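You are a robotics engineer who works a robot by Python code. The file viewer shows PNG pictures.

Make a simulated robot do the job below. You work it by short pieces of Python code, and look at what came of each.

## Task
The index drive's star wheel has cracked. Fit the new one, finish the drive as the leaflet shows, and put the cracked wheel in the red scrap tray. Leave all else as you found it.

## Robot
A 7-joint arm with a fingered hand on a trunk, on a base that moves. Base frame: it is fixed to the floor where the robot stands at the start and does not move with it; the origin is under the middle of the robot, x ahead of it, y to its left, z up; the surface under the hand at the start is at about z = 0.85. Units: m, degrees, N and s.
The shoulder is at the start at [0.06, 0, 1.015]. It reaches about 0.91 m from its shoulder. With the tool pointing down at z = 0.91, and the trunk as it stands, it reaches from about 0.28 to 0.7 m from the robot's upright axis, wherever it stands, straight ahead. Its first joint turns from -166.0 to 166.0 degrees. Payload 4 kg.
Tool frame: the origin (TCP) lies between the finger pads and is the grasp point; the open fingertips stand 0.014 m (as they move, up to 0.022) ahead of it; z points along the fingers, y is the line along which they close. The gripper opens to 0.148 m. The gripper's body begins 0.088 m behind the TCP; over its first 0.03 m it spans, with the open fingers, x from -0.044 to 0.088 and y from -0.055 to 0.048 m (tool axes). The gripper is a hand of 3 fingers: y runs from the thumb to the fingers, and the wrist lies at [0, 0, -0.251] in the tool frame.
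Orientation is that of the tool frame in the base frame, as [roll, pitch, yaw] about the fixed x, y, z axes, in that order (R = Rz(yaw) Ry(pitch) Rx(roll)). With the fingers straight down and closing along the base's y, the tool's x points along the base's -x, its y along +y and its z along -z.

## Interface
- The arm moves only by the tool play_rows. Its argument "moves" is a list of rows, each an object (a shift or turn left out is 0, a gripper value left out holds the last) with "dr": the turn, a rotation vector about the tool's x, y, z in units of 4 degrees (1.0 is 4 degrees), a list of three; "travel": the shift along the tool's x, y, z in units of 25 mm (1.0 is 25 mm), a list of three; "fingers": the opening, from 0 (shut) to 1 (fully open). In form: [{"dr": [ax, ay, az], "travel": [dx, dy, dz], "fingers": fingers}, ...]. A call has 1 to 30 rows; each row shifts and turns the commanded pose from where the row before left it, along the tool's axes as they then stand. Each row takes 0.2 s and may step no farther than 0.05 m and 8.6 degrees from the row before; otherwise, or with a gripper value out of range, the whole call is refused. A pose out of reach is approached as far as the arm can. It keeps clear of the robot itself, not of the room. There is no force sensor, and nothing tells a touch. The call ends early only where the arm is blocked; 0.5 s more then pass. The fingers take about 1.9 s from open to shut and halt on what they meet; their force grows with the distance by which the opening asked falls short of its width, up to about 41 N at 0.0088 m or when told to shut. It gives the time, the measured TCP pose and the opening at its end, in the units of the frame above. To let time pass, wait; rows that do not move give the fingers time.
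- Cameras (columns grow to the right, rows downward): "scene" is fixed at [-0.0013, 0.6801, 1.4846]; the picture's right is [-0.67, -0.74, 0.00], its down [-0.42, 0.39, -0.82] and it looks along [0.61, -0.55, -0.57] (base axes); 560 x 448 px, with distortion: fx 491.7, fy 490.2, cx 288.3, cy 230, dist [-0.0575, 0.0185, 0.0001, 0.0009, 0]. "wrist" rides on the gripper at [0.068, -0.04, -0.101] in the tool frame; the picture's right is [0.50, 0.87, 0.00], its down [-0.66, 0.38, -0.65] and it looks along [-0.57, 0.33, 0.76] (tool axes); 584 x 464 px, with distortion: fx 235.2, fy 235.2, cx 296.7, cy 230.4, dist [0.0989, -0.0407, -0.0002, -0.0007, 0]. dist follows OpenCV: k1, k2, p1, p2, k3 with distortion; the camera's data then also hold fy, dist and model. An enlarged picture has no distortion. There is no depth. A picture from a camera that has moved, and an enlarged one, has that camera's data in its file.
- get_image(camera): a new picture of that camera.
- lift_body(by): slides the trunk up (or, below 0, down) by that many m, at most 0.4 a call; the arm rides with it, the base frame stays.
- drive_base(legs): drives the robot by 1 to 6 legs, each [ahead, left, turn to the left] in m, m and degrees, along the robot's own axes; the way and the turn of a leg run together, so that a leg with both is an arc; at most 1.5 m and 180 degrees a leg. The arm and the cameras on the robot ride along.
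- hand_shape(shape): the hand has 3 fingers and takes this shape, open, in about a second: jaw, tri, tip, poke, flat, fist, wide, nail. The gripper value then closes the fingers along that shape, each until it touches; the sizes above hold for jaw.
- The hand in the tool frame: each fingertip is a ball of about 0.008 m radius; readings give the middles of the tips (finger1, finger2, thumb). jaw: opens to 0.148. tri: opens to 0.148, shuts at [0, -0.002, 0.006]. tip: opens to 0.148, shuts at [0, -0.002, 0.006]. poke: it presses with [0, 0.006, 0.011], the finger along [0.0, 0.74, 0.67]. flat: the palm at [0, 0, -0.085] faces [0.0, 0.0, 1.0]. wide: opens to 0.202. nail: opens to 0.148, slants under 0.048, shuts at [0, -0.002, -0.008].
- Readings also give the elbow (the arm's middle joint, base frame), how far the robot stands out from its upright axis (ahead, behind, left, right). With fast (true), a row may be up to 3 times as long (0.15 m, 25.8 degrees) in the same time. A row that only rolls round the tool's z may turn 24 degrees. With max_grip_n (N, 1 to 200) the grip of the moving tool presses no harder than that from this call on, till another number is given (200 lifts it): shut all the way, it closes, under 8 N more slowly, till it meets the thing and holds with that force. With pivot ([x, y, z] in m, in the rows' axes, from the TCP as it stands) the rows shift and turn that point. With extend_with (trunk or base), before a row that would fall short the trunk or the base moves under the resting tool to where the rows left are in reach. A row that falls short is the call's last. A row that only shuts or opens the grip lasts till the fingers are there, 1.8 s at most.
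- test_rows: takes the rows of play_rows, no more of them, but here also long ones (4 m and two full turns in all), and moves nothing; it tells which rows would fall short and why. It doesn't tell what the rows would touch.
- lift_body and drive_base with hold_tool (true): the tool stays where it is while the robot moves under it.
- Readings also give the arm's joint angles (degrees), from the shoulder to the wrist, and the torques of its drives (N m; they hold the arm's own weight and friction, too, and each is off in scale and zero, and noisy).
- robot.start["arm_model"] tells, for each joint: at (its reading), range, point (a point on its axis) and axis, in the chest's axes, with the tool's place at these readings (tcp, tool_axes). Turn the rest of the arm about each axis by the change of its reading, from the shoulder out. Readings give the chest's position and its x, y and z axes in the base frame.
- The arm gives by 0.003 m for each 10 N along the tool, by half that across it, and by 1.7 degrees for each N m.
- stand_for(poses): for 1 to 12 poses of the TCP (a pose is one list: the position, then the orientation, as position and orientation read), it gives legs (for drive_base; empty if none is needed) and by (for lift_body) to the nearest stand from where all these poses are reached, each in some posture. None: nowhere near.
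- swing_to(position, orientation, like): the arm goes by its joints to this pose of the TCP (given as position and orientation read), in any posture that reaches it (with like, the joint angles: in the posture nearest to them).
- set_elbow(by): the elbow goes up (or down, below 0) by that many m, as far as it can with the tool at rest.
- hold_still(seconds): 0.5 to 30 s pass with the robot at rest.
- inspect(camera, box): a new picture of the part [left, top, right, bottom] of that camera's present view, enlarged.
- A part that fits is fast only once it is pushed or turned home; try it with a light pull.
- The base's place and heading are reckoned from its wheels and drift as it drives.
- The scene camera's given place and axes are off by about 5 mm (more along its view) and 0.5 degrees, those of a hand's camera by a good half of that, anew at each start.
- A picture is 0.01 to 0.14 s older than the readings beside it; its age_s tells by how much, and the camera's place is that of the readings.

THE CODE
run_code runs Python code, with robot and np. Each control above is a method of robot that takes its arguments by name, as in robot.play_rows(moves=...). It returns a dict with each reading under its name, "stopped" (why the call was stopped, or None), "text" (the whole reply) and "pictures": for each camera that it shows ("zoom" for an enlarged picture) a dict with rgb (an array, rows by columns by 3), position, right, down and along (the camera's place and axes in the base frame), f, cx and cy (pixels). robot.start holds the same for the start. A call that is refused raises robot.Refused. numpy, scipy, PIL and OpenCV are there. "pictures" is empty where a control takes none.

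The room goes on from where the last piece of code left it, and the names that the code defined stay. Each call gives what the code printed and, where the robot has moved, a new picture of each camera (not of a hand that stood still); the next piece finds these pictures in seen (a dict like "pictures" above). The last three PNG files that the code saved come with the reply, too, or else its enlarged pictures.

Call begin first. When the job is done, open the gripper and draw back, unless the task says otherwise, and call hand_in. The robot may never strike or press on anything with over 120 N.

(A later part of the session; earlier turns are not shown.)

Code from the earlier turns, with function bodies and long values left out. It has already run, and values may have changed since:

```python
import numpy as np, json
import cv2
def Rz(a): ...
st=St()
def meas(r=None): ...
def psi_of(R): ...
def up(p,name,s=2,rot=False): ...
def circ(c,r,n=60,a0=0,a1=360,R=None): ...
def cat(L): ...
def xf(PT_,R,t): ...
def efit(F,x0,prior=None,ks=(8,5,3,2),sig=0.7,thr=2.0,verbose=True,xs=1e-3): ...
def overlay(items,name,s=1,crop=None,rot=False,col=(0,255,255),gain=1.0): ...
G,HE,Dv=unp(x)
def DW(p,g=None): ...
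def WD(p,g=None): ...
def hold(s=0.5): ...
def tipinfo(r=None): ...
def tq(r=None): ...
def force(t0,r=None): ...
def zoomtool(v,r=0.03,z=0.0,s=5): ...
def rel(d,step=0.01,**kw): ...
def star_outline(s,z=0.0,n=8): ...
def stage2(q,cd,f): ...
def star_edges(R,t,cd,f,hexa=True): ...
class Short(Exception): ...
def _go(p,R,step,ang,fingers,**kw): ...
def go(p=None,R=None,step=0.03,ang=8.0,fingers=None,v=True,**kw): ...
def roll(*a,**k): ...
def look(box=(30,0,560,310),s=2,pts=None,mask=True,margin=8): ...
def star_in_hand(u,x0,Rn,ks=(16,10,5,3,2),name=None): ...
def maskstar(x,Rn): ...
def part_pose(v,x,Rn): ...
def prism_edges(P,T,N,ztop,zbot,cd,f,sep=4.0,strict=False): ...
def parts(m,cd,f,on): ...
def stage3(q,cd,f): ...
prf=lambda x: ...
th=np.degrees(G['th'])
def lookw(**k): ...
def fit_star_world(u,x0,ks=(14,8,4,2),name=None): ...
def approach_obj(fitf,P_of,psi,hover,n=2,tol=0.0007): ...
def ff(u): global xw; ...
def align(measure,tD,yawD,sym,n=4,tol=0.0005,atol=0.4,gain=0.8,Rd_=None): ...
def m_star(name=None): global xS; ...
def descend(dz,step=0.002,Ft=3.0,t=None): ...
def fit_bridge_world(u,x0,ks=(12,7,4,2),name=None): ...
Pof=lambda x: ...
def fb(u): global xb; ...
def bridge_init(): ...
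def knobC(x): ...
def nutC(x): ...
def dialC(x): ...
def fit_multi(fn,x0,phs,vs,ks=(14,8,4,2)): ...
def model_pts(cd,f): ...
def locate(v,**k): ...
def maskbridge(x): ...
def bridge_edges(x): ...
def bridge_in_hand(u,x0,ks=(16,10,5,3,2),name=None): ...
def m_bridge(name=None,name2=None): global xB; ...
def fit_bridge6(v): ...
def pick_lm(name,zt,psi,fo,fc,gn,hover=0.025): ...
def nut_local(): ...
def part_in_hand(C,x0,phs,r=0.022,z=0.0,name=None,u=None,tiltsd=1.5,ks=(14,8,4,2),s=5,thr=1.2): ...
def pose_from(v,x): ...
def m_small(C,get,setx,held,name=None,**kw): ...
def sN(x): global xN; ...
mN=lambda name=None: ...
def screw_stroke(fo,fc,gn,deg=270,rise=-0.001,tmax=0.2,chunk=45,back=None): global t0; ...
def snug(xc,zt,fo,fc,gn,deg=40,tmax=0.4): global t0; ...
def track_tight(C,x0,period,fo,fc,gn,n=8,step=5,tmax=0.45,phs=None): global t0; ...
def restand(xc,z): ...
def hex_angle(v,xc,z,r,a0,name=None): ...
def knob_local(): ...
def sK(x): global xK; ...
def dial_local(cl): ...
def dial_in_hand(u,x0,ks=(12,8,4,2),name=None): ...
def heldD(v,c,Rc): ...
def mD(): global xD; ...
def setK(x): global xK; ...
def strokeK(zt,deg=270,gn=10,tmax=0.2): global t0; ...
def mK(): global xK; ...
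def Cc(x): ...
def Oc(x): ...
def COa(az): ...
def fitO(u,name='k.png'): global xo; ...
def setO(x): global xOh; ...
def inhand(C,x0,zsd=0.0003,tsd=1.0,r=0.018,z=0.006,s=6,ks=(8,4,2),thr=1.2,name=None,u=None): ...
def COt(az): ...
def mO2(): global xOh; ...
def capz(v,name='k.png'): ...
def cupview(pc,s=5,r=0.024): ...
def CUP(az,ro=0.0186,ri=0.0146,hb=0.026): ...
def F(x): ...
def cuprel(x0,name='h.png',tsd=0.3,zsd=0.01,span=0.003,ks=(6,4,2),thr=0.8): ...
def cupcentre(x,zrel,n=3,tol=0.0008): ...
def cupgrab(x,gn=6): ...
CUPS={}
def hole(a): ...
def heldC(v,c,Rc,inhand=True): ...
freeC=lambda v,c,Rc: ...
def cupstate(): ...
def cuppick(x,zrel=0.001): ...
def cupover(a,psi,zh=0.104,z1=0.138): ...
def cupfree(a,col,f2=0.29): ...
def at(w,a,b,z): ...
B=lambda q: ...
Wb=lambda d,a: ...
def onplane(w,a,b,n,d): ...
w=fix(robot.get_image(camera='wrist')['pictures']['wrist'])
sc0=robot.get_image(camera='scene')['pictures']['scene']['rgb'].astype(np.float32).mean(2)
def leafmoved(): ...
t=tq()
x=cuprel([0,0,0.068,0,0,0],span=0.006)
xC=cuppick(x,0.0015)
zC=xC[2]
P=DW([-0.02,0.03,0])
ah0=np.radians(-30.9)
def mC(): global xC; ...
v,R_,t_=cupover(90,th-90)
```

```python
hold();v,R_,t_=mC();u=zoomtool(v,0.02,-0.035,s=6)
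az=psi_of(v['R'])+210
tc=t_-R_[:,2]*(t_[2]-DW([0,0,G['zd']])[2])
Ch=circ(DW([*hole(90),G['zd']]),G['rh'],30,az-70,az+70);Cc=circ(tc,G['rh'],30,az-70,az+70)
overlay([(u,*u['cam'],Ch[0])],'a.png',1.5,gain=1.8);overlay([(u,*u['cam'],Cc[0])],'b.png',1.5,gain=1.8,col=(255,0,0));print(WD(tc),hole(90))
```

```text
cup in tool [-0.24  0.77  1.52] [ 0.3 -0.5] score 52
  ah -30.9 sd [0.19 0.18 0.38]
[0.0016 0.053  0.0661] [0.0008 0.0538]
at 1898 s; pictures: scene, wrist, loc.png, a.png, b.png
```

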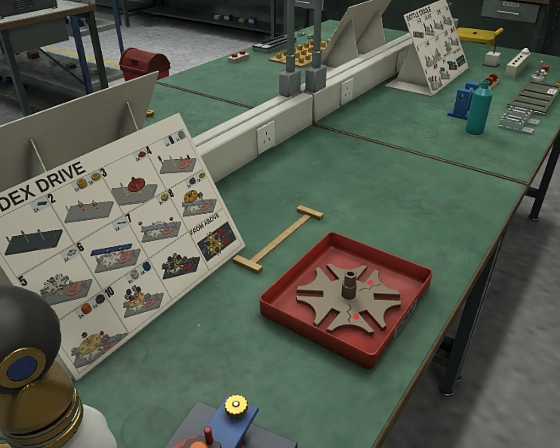

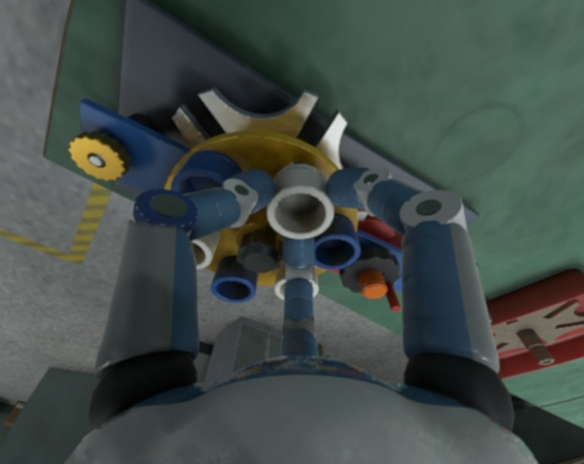

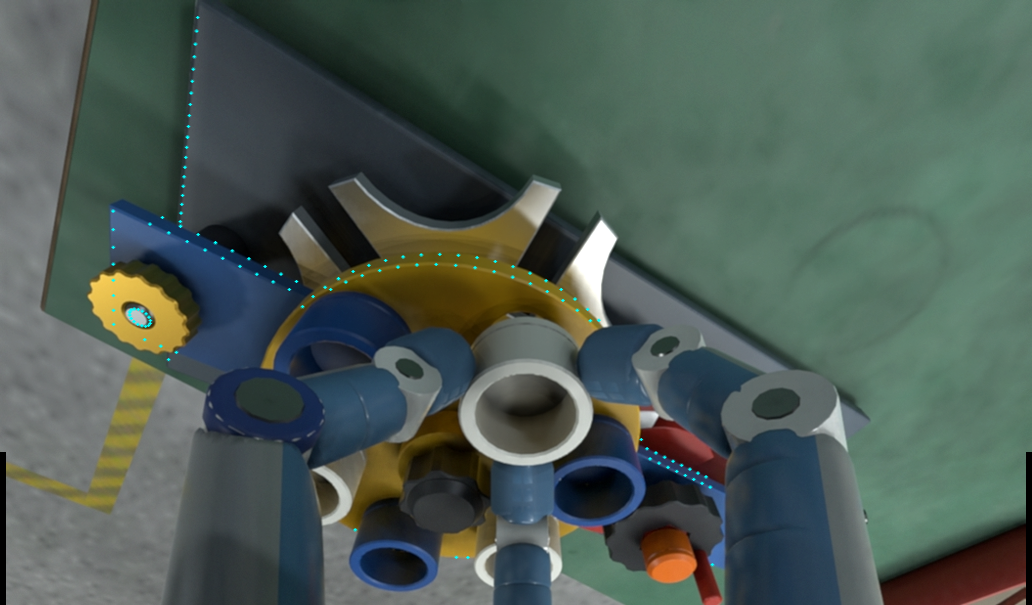

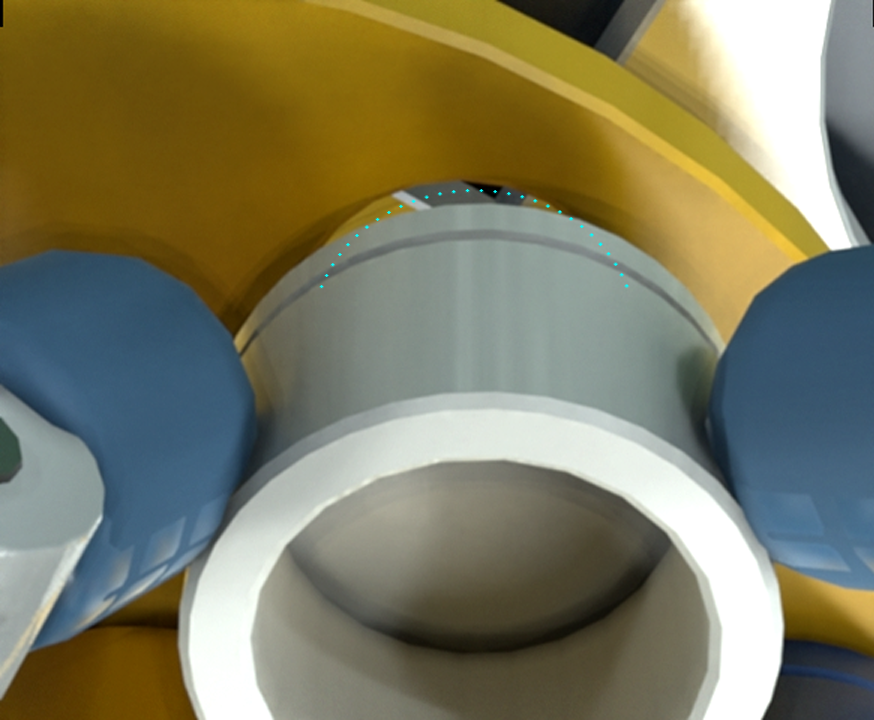

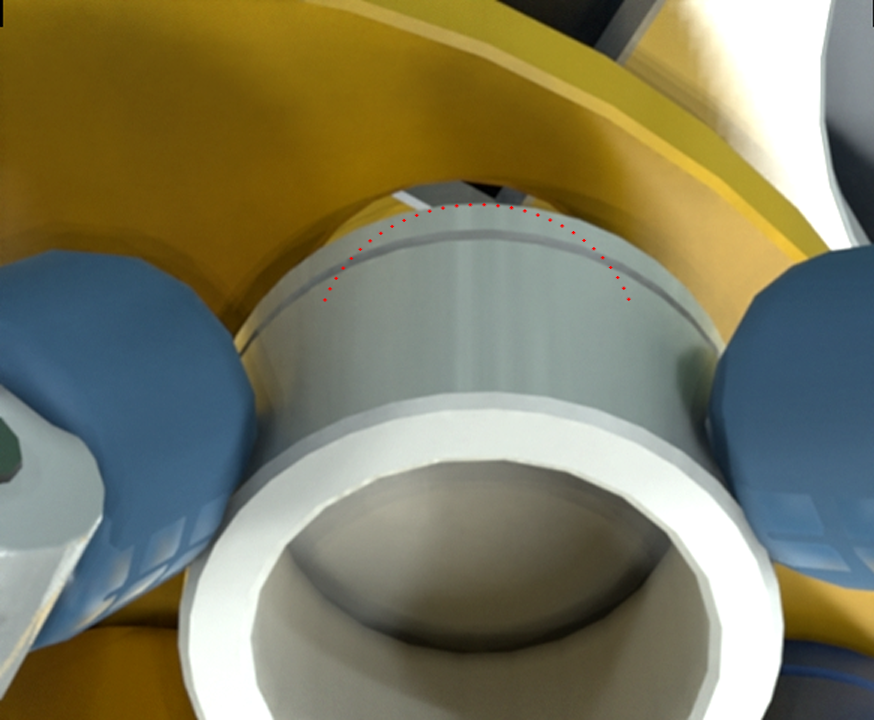

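```python
def holefix():
    hold();v,R_,t_=mC();u=zoomtool(v,0.02,-0.035,s=6);az=psi_of(v['R'])+210;zd=DW([0,0,G['zd']])[2]
    tc=t_-R_[:,2]*(t_[2]-zd)
    F=lambda x:[(u,*u['cam'],*circ([x[0],x[1],zd],G['rh'],30,az-40,az+30))]
    x=efit(F,holefix.p,ks=(6,4,2),thr=1.0);holefix.p=x
    overlay([F(x)[0][:4]],'a.png',1.5,gain=1.8);e=np.r_[x,zd]-tc;print('hole',WD(np.r_[x,zd]),'err',np.round(e@Rz(th)*1e3,2));return e
holefix.p=(DW([*hole(90),0])+0.0008*Rz(az)[:,0]+0.0006*Rz(az+90)[:,0])[:2]
e=holefix();rel(e*0.9);e=holefix()
```

```text
cup in tool [-0.17  0.66  1.52] [ 0.1 -0.4] score 51
  ah -30.9 sd [0.19 0.18 0.38]
edges 30/30, med |r| 0.36 px
hole [-0.0004  0.0539  0.0661] err [-2.    0.88 -0.  ]
cup in tool [-0.08  0.77  1.54] [ 0.2 -0.3] score 52
  ah -30.9 sd [0.16 0.16 0.3 ]
edges 18/30, med |r| 0.44 px
hole [0.0008 0.0544 0.0661] err [-0.41 -0.13 -0.  ]
at 1899 s; pictures: scene, wrist, h.png, loc.png, a.png
```

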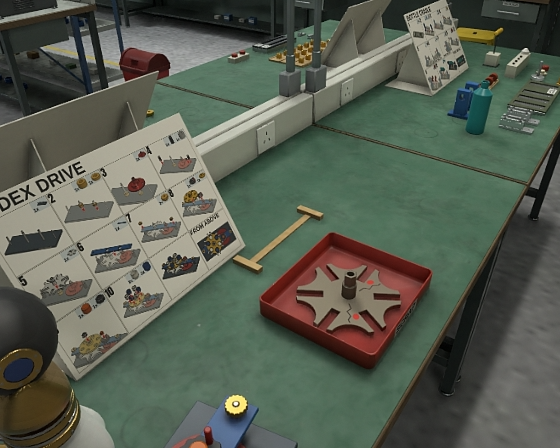

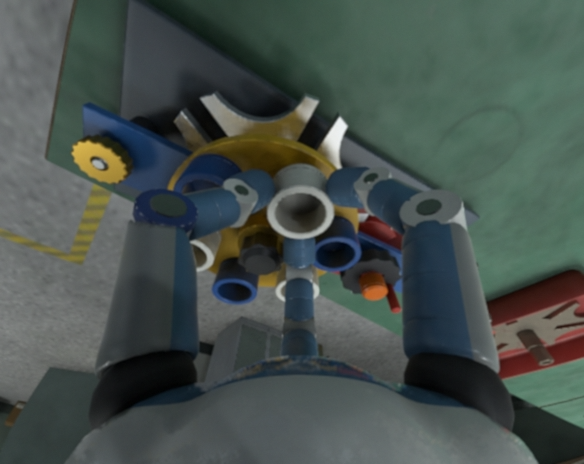

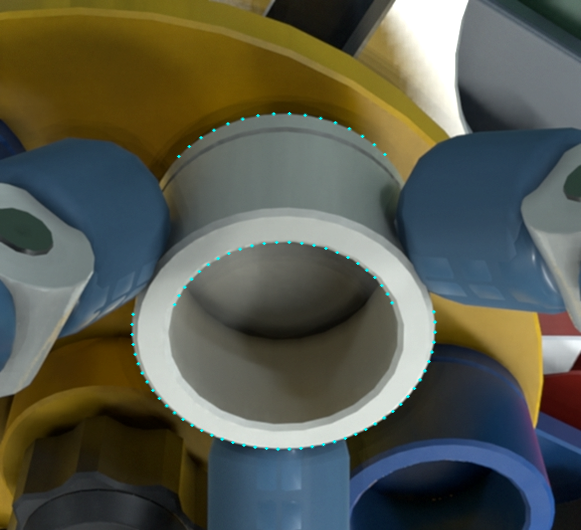

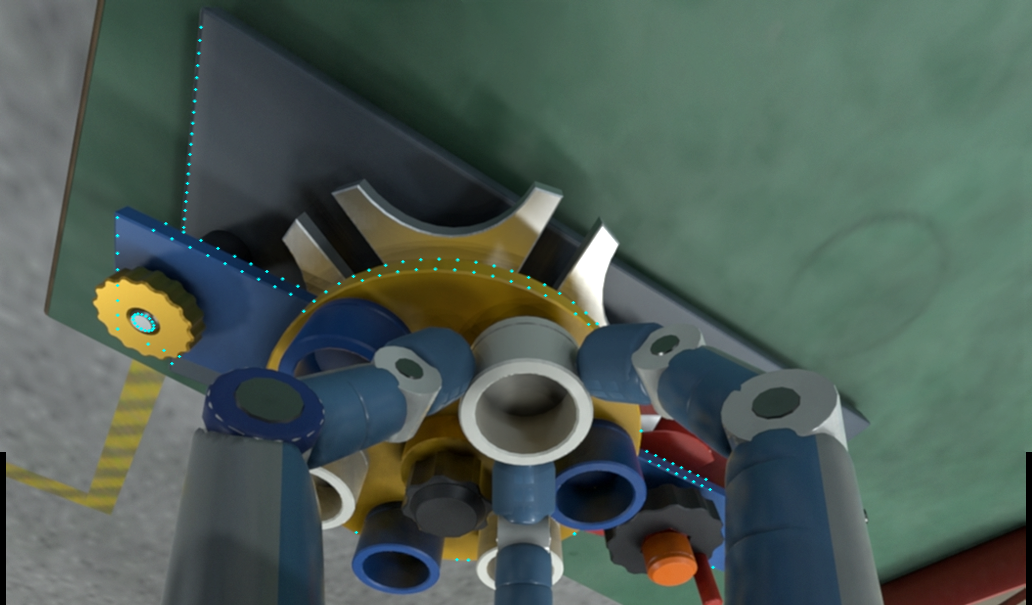

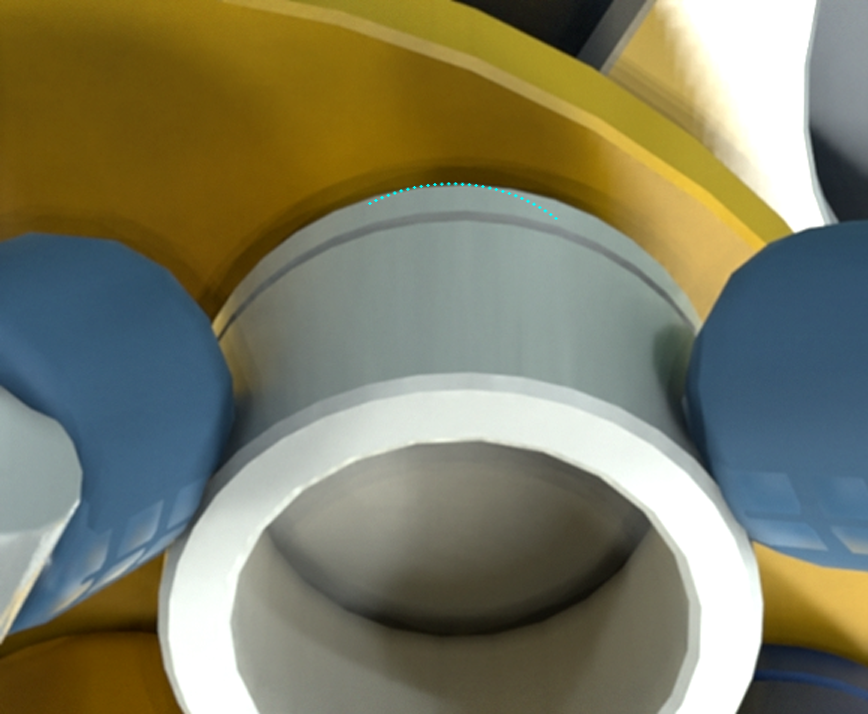

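```python
rel(Rz(th)@[-0.0009,-0.0004,0]);rel([0,0,-0.003]);descend.t=tq();v,R_,t_=cupstate()
e=DW([0.0001,0.0539,0])-t_;e[2]=0;print(np.round(e@Rz(th)*1e3,2))
if np.linalg.norm(e)>0.0006: rel(0.8*e);v,R_,t_=cupstate()
ok=descend(WD(t_)[2]-0.0893,step=0.0012,Ft=2.5);print(ok)
v,R_,t_=cupstate()
```

```text
0.9555 [0.3123 0.6641 0.9558] [ 0.3 -0.4 -0. ] 0.0347
   0.9555 [0.3123 0.6641 0.9558] [ 0.1 -0.3  0.2] 0.0347
   0.9555 [0.3123 0.6641 0.9558] [ 0.4 -0.4  0.2] 0.0347
   0.9555 [0.3123 0.6641 0.9558] [ 0.2 -0.4  0.1] 0.0347
   0.9555 [0.3123 0.6641 0.9558] [ 0.1 -0.3  0.2] 0.0347
   0.9555 [0.3123 0.6641 0.9557] [ 0.3 -0.2  0.3] 0.0347
   0.9555 [0.3123 0.6641 0.9558] [ 0.1 -0.4  0.4] 0.0347
   0.9555 [0.3123 0.6641 0.9557] [ 0.3 -0.3  0.2] 0.0347
   0.9555 [0.3123 0.6641 0.9558] [ 0.4 -0.3  0. ] 0.0347
   0.9555 [0.3123 0.6641 0.9557] [ 0.2 -0.4  0.1] 0.0347
   0.9555 [0.3123 0.6641 0.9557] [ 0.4 -0.3  0.2] 0.0347
   0.9555 [0.3123 0.6641 0.9558] [ 0.2 -0.4  0.3] 0.0347
   0.9555 [0.3123 0.6641 0.9557] [ 0.2 -0.4  0.2] 0.0347
   0.9555 [0.3123 0.6641 0.9558] [ 0.3 -0.3  0.2] 0.0347
   0.9555 [0.3122 0.6641 0.9557] [ 0.4 -0.4  0.2] 0.0347
   0.9555 [0.3122 0.6641 0.9558] [ 0.3 -0.4  0.2] 0.0343
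   0.9555 [0.3122 0.6641 0.9558] [ 0.3 -0.4  0.3] 0.0343
   0.9555 [0.3122 0.6641 0.9558] [ 0.3 -0.5  0.2] 0.0343
   0.9555 [0.3122 0.6641 0.9558] [ 0.3 -0.4  0.2] 0.0343
   0.9555 [0.3122 0.6641 0.9558] [ 0.2 -0.5  0.1] 0.0343
   0.9555 [0.3122 0.6641 0.9558] [ 0.2 -0.5  0.2] 0.0343
   0.9555 [0.3122 0.6641 0.9558] [ 0.4 -0.5  0.1] 0.0343
   0.9555 [0.3122 0.6641 0.9558] [ 0.2 -0.5  0.3] 0.0343
   0.9555 [0.3122 0.6641 0.9558] [ 0.4 -0.5  0.1] 0.0343
   0.9555 [0.3122 0.6641 0.9558] [ 0.3 -0.4  0.3] 0.0343
   0.9555 [0.3122 0.6641 0.9558] [ 0.3 -0.4  0.2] 0.0343
   0.9555 [0.3122 0.6641 0.9558] [ 0.1 -0.3  0.5] 0.0343
   0.9555 [0.3122 0.6641 0.9558] [ 0.2 -0.4  0.2] 0.0343
   0.9555 [0.3122 0.6641 0.9558] [ 0.1 -0.4  0.2] 0.0343
   0.9555 [0.3122 0.6641 0.9558] [ 0.3 -0.5  0.3] 0.0343
   0.9555 [0.3122 0.6641 0.9558] [ 0.3 -0.4  0.4] 0.0343
   0.9555 [0.3122 0.6641 0.9558] [ 0.2 -0.4  0.4] 0.0343
   0.9555 [0.3123 0.6641 0.9558] [ 0.3 -0.5  0.3] 0.0343
   0.9555 [0.3123 0.6641 0.9557] [ 0.2 -0.2  0.2] 0.0343
   0.9555 [0.3123 0.6641 0.9557] [ 0.3 -0.3  0.3] 0.0343
   0.9555 [0.3123 0.6641 0.9558] [ 0.1 -0.4  0.1] 0.0343
   0.9555 [0.3123 0.6641 0.9557] [-0.  -0.3  0.3] 0.0343
   0.9555 [0.3123 0.6641 0.9557] [ 0.3 -0.3  0.1] 0.0343
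   0.9555 [0.3123 0.6641 0.9557] [ 0.2 -0.4  0.2] 0.0343
   0.9555 [0.3123 0.6641 0.9557] [ 0.2 -0.3  0.1] 0.0343
   0.9555 [0.3123 0.6641 0.9557] [ 0.1 -0.2  0.4] 0.0343
   0.9555 [0.3123 0.6641 0.9557] [ 0.3 -0.3  0.1] 0.0343
   0.9555 [0.3123 0.6641 0.9557] [ 0.2 -0.3  0.1] 0.0343
   0.9555 [0.3123 0.6641 0.9557] [ 0.2 -0.4  0.2] 0.0343
   0.9555 [0.3123 0.6641 0.9557] [ 0.4 -0.4  0. ] 0.0343
   0.9555 [0.3123 0.6641 0.9557] [ 0.3 -0.4 -0.2] 0.0343
   0.9555 [0.3123 0.6641 0.9557] [ 0.2 -0.3  0.1] 0.0343
   0.9555 [0.3123 0.6641 0.9557] [ 0.  -0.3  0.5] 0.0343
   0.9555 [0.3123 0.6641 0.9557] [ 0.2 -0.3  0.1] 0.0343
   0.9555 [0.3123 0.6641 0.9557] [ 0.3 -0.3  0.1] 0.0343
   0.9555 [0.3123 0.6641 0.9557] [-0.  -0.4  0.4] 0.0343
   0.9555 [0.3123 0.6641 0.9557] [ 0.4 -0.3  0. ] 0.0343
   0.9555 [0.3123 0.6641 0.9557] [ 0.1 -0.2  0.3] 0.0343
   0.9555 [0.3123 0.6641 0.9557] [ 0.4 -0.3  0.1] 0.0343
   0.9555 [0.3123 0.6641 0.9557] [ 0.4 -0.4 -0. ] 0.0343
   0.9555 [0.3123 0.6641 0.9557] [ 0.3 -0.3  0.2] 0.0343
   0.9555 [0.3123 0.6641 0.9557] [ 0.4 -0.4 -0. ] 0.0343
   0.9555 [0.3123 0.6641 0.9557] [ 0.3 -0.3  0.2] 0.0343
   0.9555 [0.3123 0.6641 0.9557] [ 0.3 -0.4  0.2] 0.0343
   0.9555 [0.3123 0.6641 0.9557] [ 0.3 -0.4  0.3] 0.0343
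   0.9555 [0.3123 0.6641 0.9557] [ 0.  -0.3  0.3] 0.0343
   0.9555 [0.3123 0.6641 0.9557] [-0.1 -0.2  0.3] 0.0343
   0.9555 [0.3123 0.6641 0.9557] [ 0.3 -0.2  0.1] 0.0343
   0.9555 [0.3123 0.6641 0.9557] [ 0.2 -0.2  0.2] 0.0343
   0.9555 [0.3123 0.6641 0.9557] [ 0.4 -0.4 -0.1] 0.0343
   0.9555 [0.3123 0.6641 0.9557] [ 0.1 -0.3  0.4] 0.0343
   0.9555 [0.3123 0.6641 0.9557] [ 0.4 -0.4 -0. ] 0.0343
   0.9555 [0.3123 0.6641 0.9557] [ 0.2 -0.3  0.1] 0.0343
   0.9555 [0.3123 0.6641 0.9557] [ 0.3 -0.4  0.1] 0.0343
   0.9555 [0.3123 0.6641 0.9557] [ 0.  -0.2  0.3] 0.0343
   0.9555 [0.3123 0.6641 0.9557] [ 0.2 -0.4  0.2] 0.0343
   0.9555 [0.3123 0.6641 0.9557] [ 0.2 -0.3  0.2] 0.0343
   0.9555 [0.3123 0.6641 0.9557] [ 0.3 -0.4  0.1] 0.0343
   0.9555 [0.3123 0.6641 0.9557] [ 0.4 -0.4  0. ] 0.0343
   0.9555 [0.3123 0.6641 0.9557] [ 0.2 -0.4  0.3] 0.0343
   0.9555 [0.3123 0.6641 0.9557] [ 0.3 -0.4  0.2] 0.0343
   0.9555 [0.3123 0.6641 0.9557] [ 0.3 -0.5  0.2] 0.0343
   0.9555 [0.3123 0.6641 0.9557] [ 0.4 -0.3  0. ] 0.0343
   0.9555 [0.3123 0.6641 0.9557] [ 0.4 -0.5 -0.1] 0.0343
   0.9555 [0.3123 0.6641 0.9557] [ 0.3 -0.3  0. ] 0.0343
   0.9555 [0.3123 0.6641 0.9557] [ 0.4 -0.4 -0.1] 0.0343
   0.9555 [0.3123 0.6641 0.9557] [ 0.2 -0.2  0.1] 0.0343
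   0.9555 [0.3123 0.6641 0.9557] [ 0.2 -0.3 -0. ] 0.0343
   0.9555 [0.3123 0.6641 0.9557] [ 0.3 -0.2 -0.1] 0.0343
   0.9555 [0.3123 0.6641 0.9557] [ 0.4 -0.3 -0.1] 0.0343
   0.9555 [0.3123 0.6641 0.9557] [ 0.  -0.2  0.4] 0.0343
   0.9555 [0.3123 0.6641 0.9557] [ 0.1 -0.3  0.2] 0.0343
   0.9555 [0.3123 0.6641 0.9557] [ 0.4 -0.4 -0. ] 0.0343
   0.9555 [0.3123 0.6641 0.9557] [ 0.2 -0.4  0.1] 0.0343
   0.9555 [0.3123 0.6641 0.9557] [ 0.3 -0.2  0.2] 0.0343
   0.9555 [0.3123 0.6641 0.9557] [ 0.2 -0.3  0.1] 0.0343
   0.9555 [0.3123 0.6641 0.9557] [ 0.2 -0.3 -0. ] 0.0343
   0.9555 [0.3123 0.6641 0.9557] [ 0.2 -0.3  0.3] 0.0343
   0.9555 [0.3122 0.6641 0.9558] [ 0.5 -0.4  0.3] 0.0343
   0.9555 [0.3122 0.6641 0.9558] [ 0.2 -0.4  0.3] 0.0349
   0.9555 [0.3121 0.6641 0.9557] [ 0.4 -0.8  0. ] 0.0355
   0.9555 [0.3122 0.6642 0.9557] [ 0.2 -0.5 -0.1] 0.0358
   0.9555 [0.3122 0.6641 0.9557] [ 0.2 -0.5 -0.2] 0.0358
   0.9555 [0.3122 0.6641 0.9557] [ 0.2 -0.4 -0.1] 0.0358
   0.9555 [0.3122 0.6641 0.9557] [ 0.1 -0.5 -0. ] 0.0358
   0.9555 [0.3122 0.6641 0.9557] [-0.  -0.4  0. ] 0.0358
   0.9555 [0.3122 0.6641 0.9557] [ 0.1 -0.5  0. ] 0.0358
   0.9555 [0.3122 0.6641 0.9557] [ 0.2 -0.6 -0.1] 0.0358
   0.9555 [0.3122 0.6641 0.9557] [ 0.1 -0.4  0. ] 0.0358
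   0.9555 [0.3122 0.6641 0.9557] [ 0.1 -0.4  0. ] 0.0359
   0.9555 [0.3123 0.6641 0.9558] [ 0.2 -0.3  0.2] 0.0351
   0.9555 [0.3123 0.6641 0.9558] [ 0.2 -0.2  0.1] 0.0351
   0.9555 [0.3123 0.6641 0.9558] [ 0.3 -0.2  0.1] 0.0349
   0.9555 [0.3123 0.6641 0.9558] [ 0.1 -0.2  0.3] 0.0349
   0.9555 [0.3123 0.6641 0.9558] [ 0.1 -0.3  0.3] 0.0349
   0.9555 [0.3123 0.6641 0.9558] [ 0.1 -0.2  0.5] 0.0349
   0.9555 [0.3123 0.6641 0.9558] [ 0.3 -0.3  0. ] 0.0349
   0.9555 [0.3123 0.6641 0.9558] [ 0.5 -0.4 -0. ] 0.0349
   0.9555 [0.3123 0.6641 0.9558] [ 0.3 -0.2  0.3] 0.0349
   0.9555 [0.3123 0.6641 0.9558] [ 0.2 -0.1  0.3] 0.0349
   0.9555 [0.3123 0.6642 0.9558] [ 0.3 -0.4  0.2] 0.0349
   0.9555 [0.3123 0.6641 0.9558] [ 0.2 -0.3  0.4] 0.0349
   0.9555 [0.3123 0.6641 0.9558] [ 0.4 -0.3  0.1] 0.0349
   0.9555 [0.3123 0.6641 0.9558] [ 0.3 -0.3  0. ] 0.0349
   0.9555 [0.3123 0.6641 0.9558] [ 0.4 -0.3  0.1] 0.0349
   0.9555 [0.3123 0.6641 0.9558] [ 0.1 -0.1  0.4] 0.0349
   0.9555 [0.3123 0.6641 0.9558] [ 0.1 -0.3  0.5] 0.0349
   0.9555 [0.3123 0.6641 0.9558] [ 0.3 -0.3  0.3] 0.0349
   0.9555 [0.3123 0.6641 0.9558] [ 0.3 -0.3  0.2] 0.0349
   0.9555 [0.3123 0.6641 0.9558] [ 0.3 -0.2  0.1] 0.0349
   0.9555 [0.3123 0.6641 0.9558] [ 0.4 -0.3  0.2] 0.0349
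   0.9555 [0.3123 0.6641 0.9558] [ 0.1 -0.2  0.2] 0.0349
   0.9555 [0.3123 0.6641 0.9558] [ 0.1 -0.2  0.4] 0.0349
   0.9555 [0.3123 0.6641 0.9558] [ 0.9 -0.4 -0.3] 0.0355
   0.9555 [0.3123 0.6641 0.9556] [-0.  -0.2  0.3] 0.0357
   0.9555 [0.3123 0.6642 0.9557] [ 0.1 -0.2  0. ] 0.0343
Traceback (most recent call last):
  File "code29", line 20, in rel
    def rel(d,step=0.01,**kw): return go(st.p+np.array(d,float),step=step,v=False,**kw)
                                      ~~^^^^^^^^^^^^^^^^^^^^^^^^^^^^^^^^^^^^^^^^^^^^^^^
  File "code65", line 22, in go
    r=_go(p,R,step,ang,fingers,**kw)
  File "code65", line 7, in _go
    r=play(rows,**kw); st.p,st.R=mkrows.end
  File "code14", line 19, in play
    r=robot.play_rows(moves=rows[i:i+30],**kw); st.r=r
<run_path>.BrokenOff: this piece has run for an hour
at 2816 s; pictures: scene, wrist, h.png, loc.png
```

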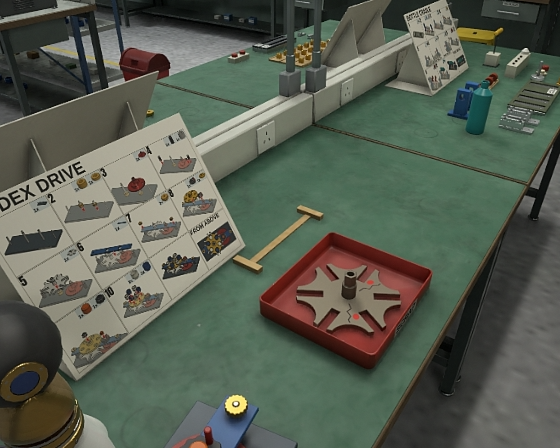

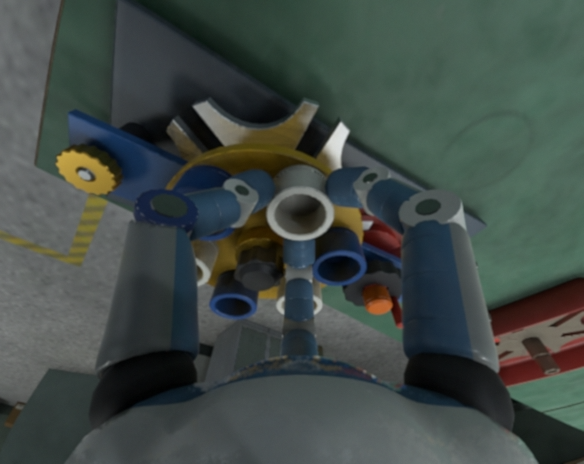

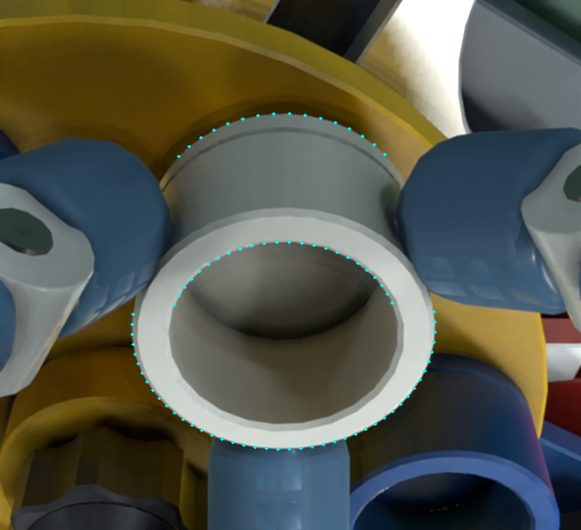

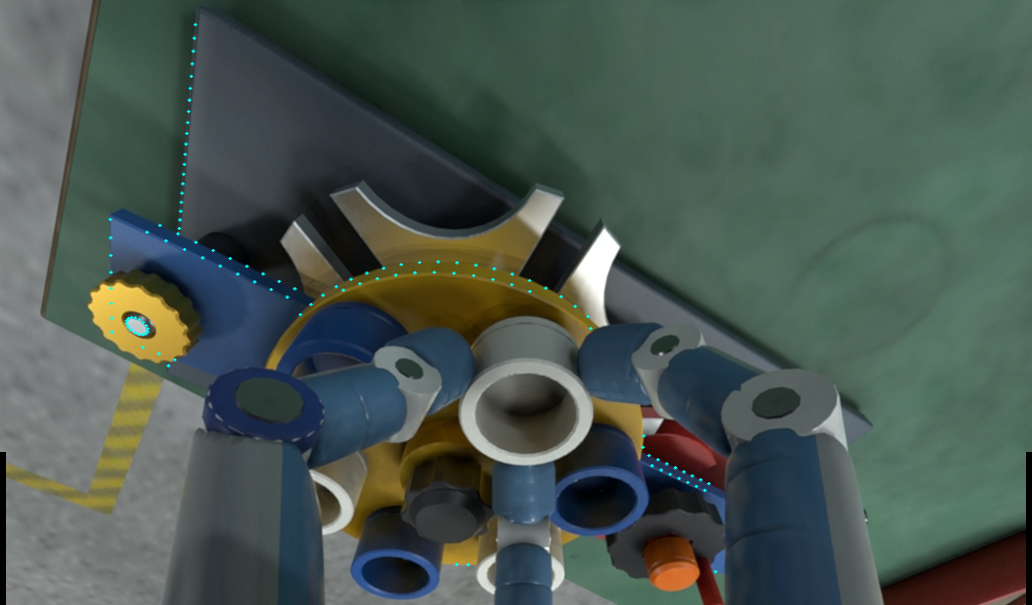

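```python
import time,datetime
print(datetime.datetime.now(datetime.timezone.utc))
def descend(dz,step=0.002,Ft=3.0,t=None):
    if t is None: t=tq()
    descend.t=t;n=max(1,int(round(dz/step)))
    for i in range(n):
        rel([0,0,-dz/n]);Fz=force(t);print('   %.4f'%st.p[2],meas()[0],np.round(Fz,1),st.r['grip_width'])
        if Fz[2]>Ft: return False
    return True
v,R_,t_=cupstate();print(st.p,meas()[0],tipinfo())
```

```text
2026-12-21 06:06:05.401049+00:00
cup in tool [-0.09  0.62  0.2 ] [-0.1 -0.1] score 54
  ah -30.9 sd [0.16 0.14 0.26]
Traceback (most recent call last):
  File "code183", line 10, in <module>
    v,R_,t_=cupstate();print(st.p,meas()[0],tipinfo())
            ~~~~~~~~^^
  File "code149", line 2, in cupstate
    hold();v,R_,t_=mC();print('rim',WD(t_),'tilt',np.round(R_[:,2]@Rz(th),3),'tcp',WD(v['p']),np.round(force(descend.t),1));return v,R_,t_
                                                                                                             ^^^^^^^^^
AttributeError: 'function' object has no attribute 't'
at 2816 s; pictures: scene, wrist, h.png, loc.png
```

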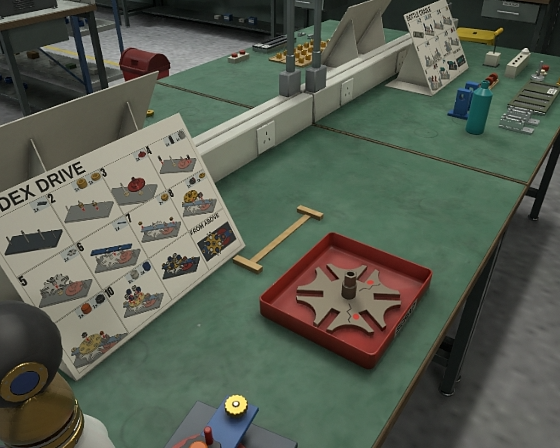

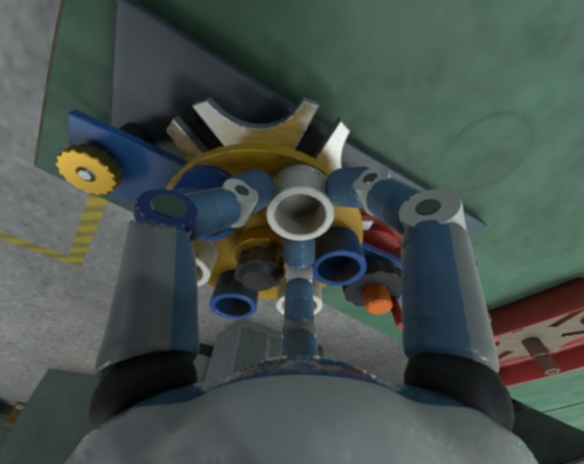

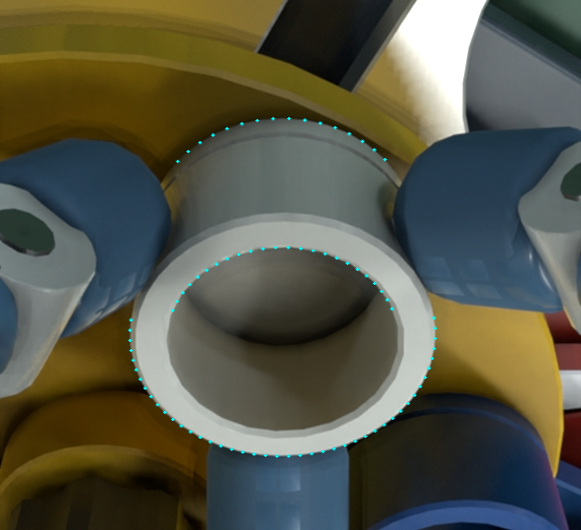

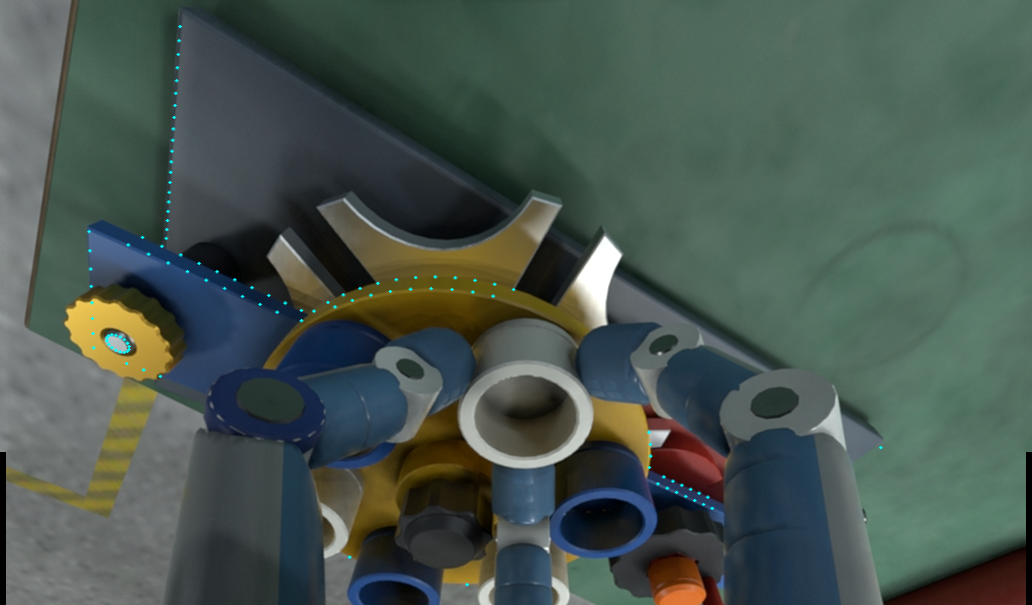

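```python
descend.t=tq();v,R_,t_=cupstate()
if WD(t_)[2]<0.0915: cupfree(90,'white',0.285)
```

```text
cup in tool [-0.09  0.62  0.2 ] [-0.1 -0.1] score 54
  ah -30.9 sd [0.16 0.14 0.26]
rim [0.0004 0.0543 0.0908] tilt [-0.     0.004  1.   ] tcp [-0.0002  0.0544  0.091 ] [ 0.2 -0.  -0.2]
cup in tool [0.05 0.82 9.28] [ 0.2 -0.4] score 66
free rim [0.0004 0.0542 0.0911] tilt [ 0.002 -0.002  1.   ] hole [0.0008 0.0538] ah -30.9
at 2823 s; pictures: scene, wrist, loc.png, h.png
```

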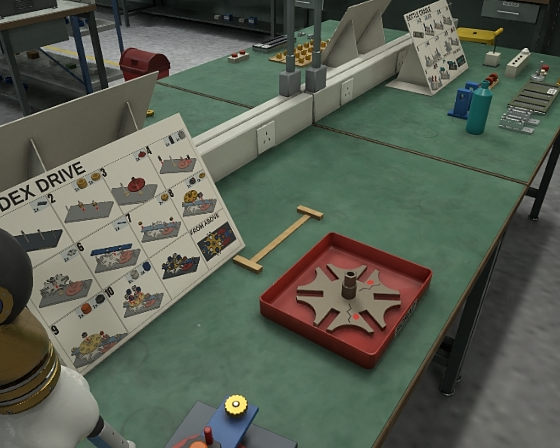

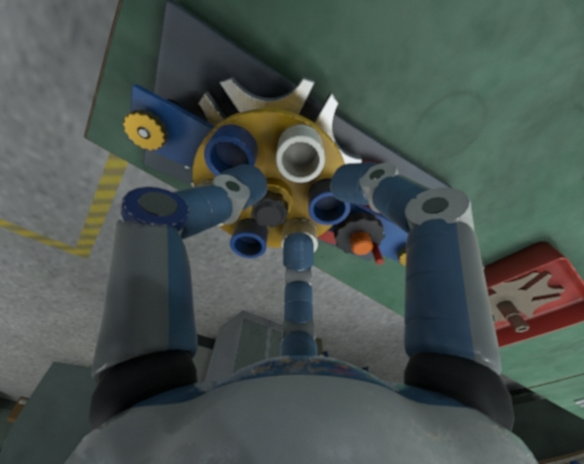

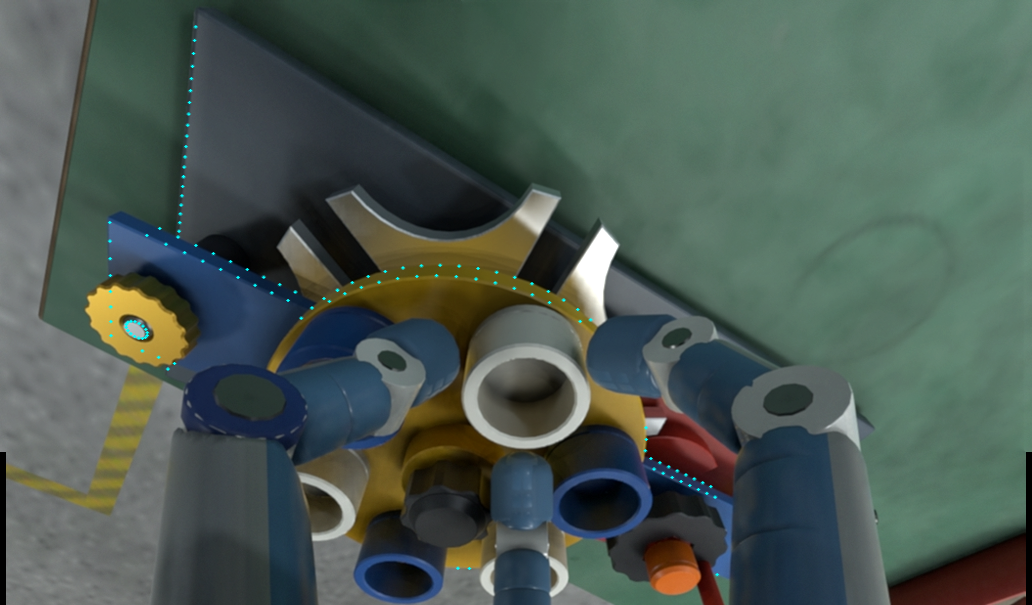

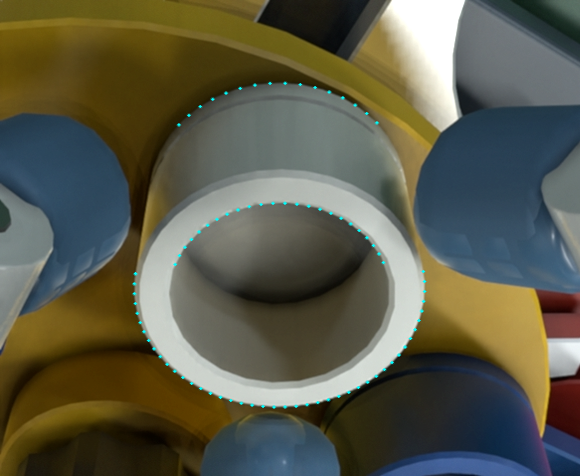

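```python
go([st.p[0],st.p[1],1.05],v=False);P=DW([0,0,0]);V=[]
for i,psi in enumerate((th-90,th+30,th-210)):
    go([P[0],P[1],1.045],psi,fingers=1.0,v=False);hold();v=locate(look(),held=freeC,pr=False);G['ah']=ah0
    u=zoomtool(v,0.078,DW([0,0,0.08])[2]-v['p'][2],s=4);V.append(u)
for a in(30,90,150,210,270,330):
    p0=DW([*hole(a),0.0908])
    def F(x):
        L=[]
        for u in V:
            c=u['cam'][0];azc=np.degrees(np.arctan2(c[1]-p0[1],c[0]-p0[0]))
            C=cat([circ([0,0,-0.0003],0.019,36,azc+90,azc+270),circ([0,0,-0.0002],0.01445,24,azc-70,azc+70)])
            L.append((u,*u['cam'],*xf(C,np.eye(3),np.array(x[:3]))))
        return L
    x=efit(F,p0,ks=(6,4,2),thr=1.0,verbose=False);q=WD(x);print(a,CUPS[a],'rim z %.4f r %.4f angle %.1f'%(q[2],np.hypot(*q[:2]),np.degrees(np.arctan2(q[1],q[0]))%360))
for u,n in zip(V,('a.png','b.png','c.png')): up(u,n,1.2)
```

```text
30 blue rim z 0.0913 r 0.0536 angle 30.6
90 white rim z 0.0915 r 0.0546 angle 90.1
150 blue rim z 0.0912 r 0.0545 angle 150.3
210 white rim z 0.0913 r 0.0540 angle 210.5
270 blue rim z 0.0910 r 0.0541 angle 270.3
330 white rim z 0.0914 r 0.0533 angle 330.3
at 2838 s; pictures: scene, wrist, a.png, b.png, c.png
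```

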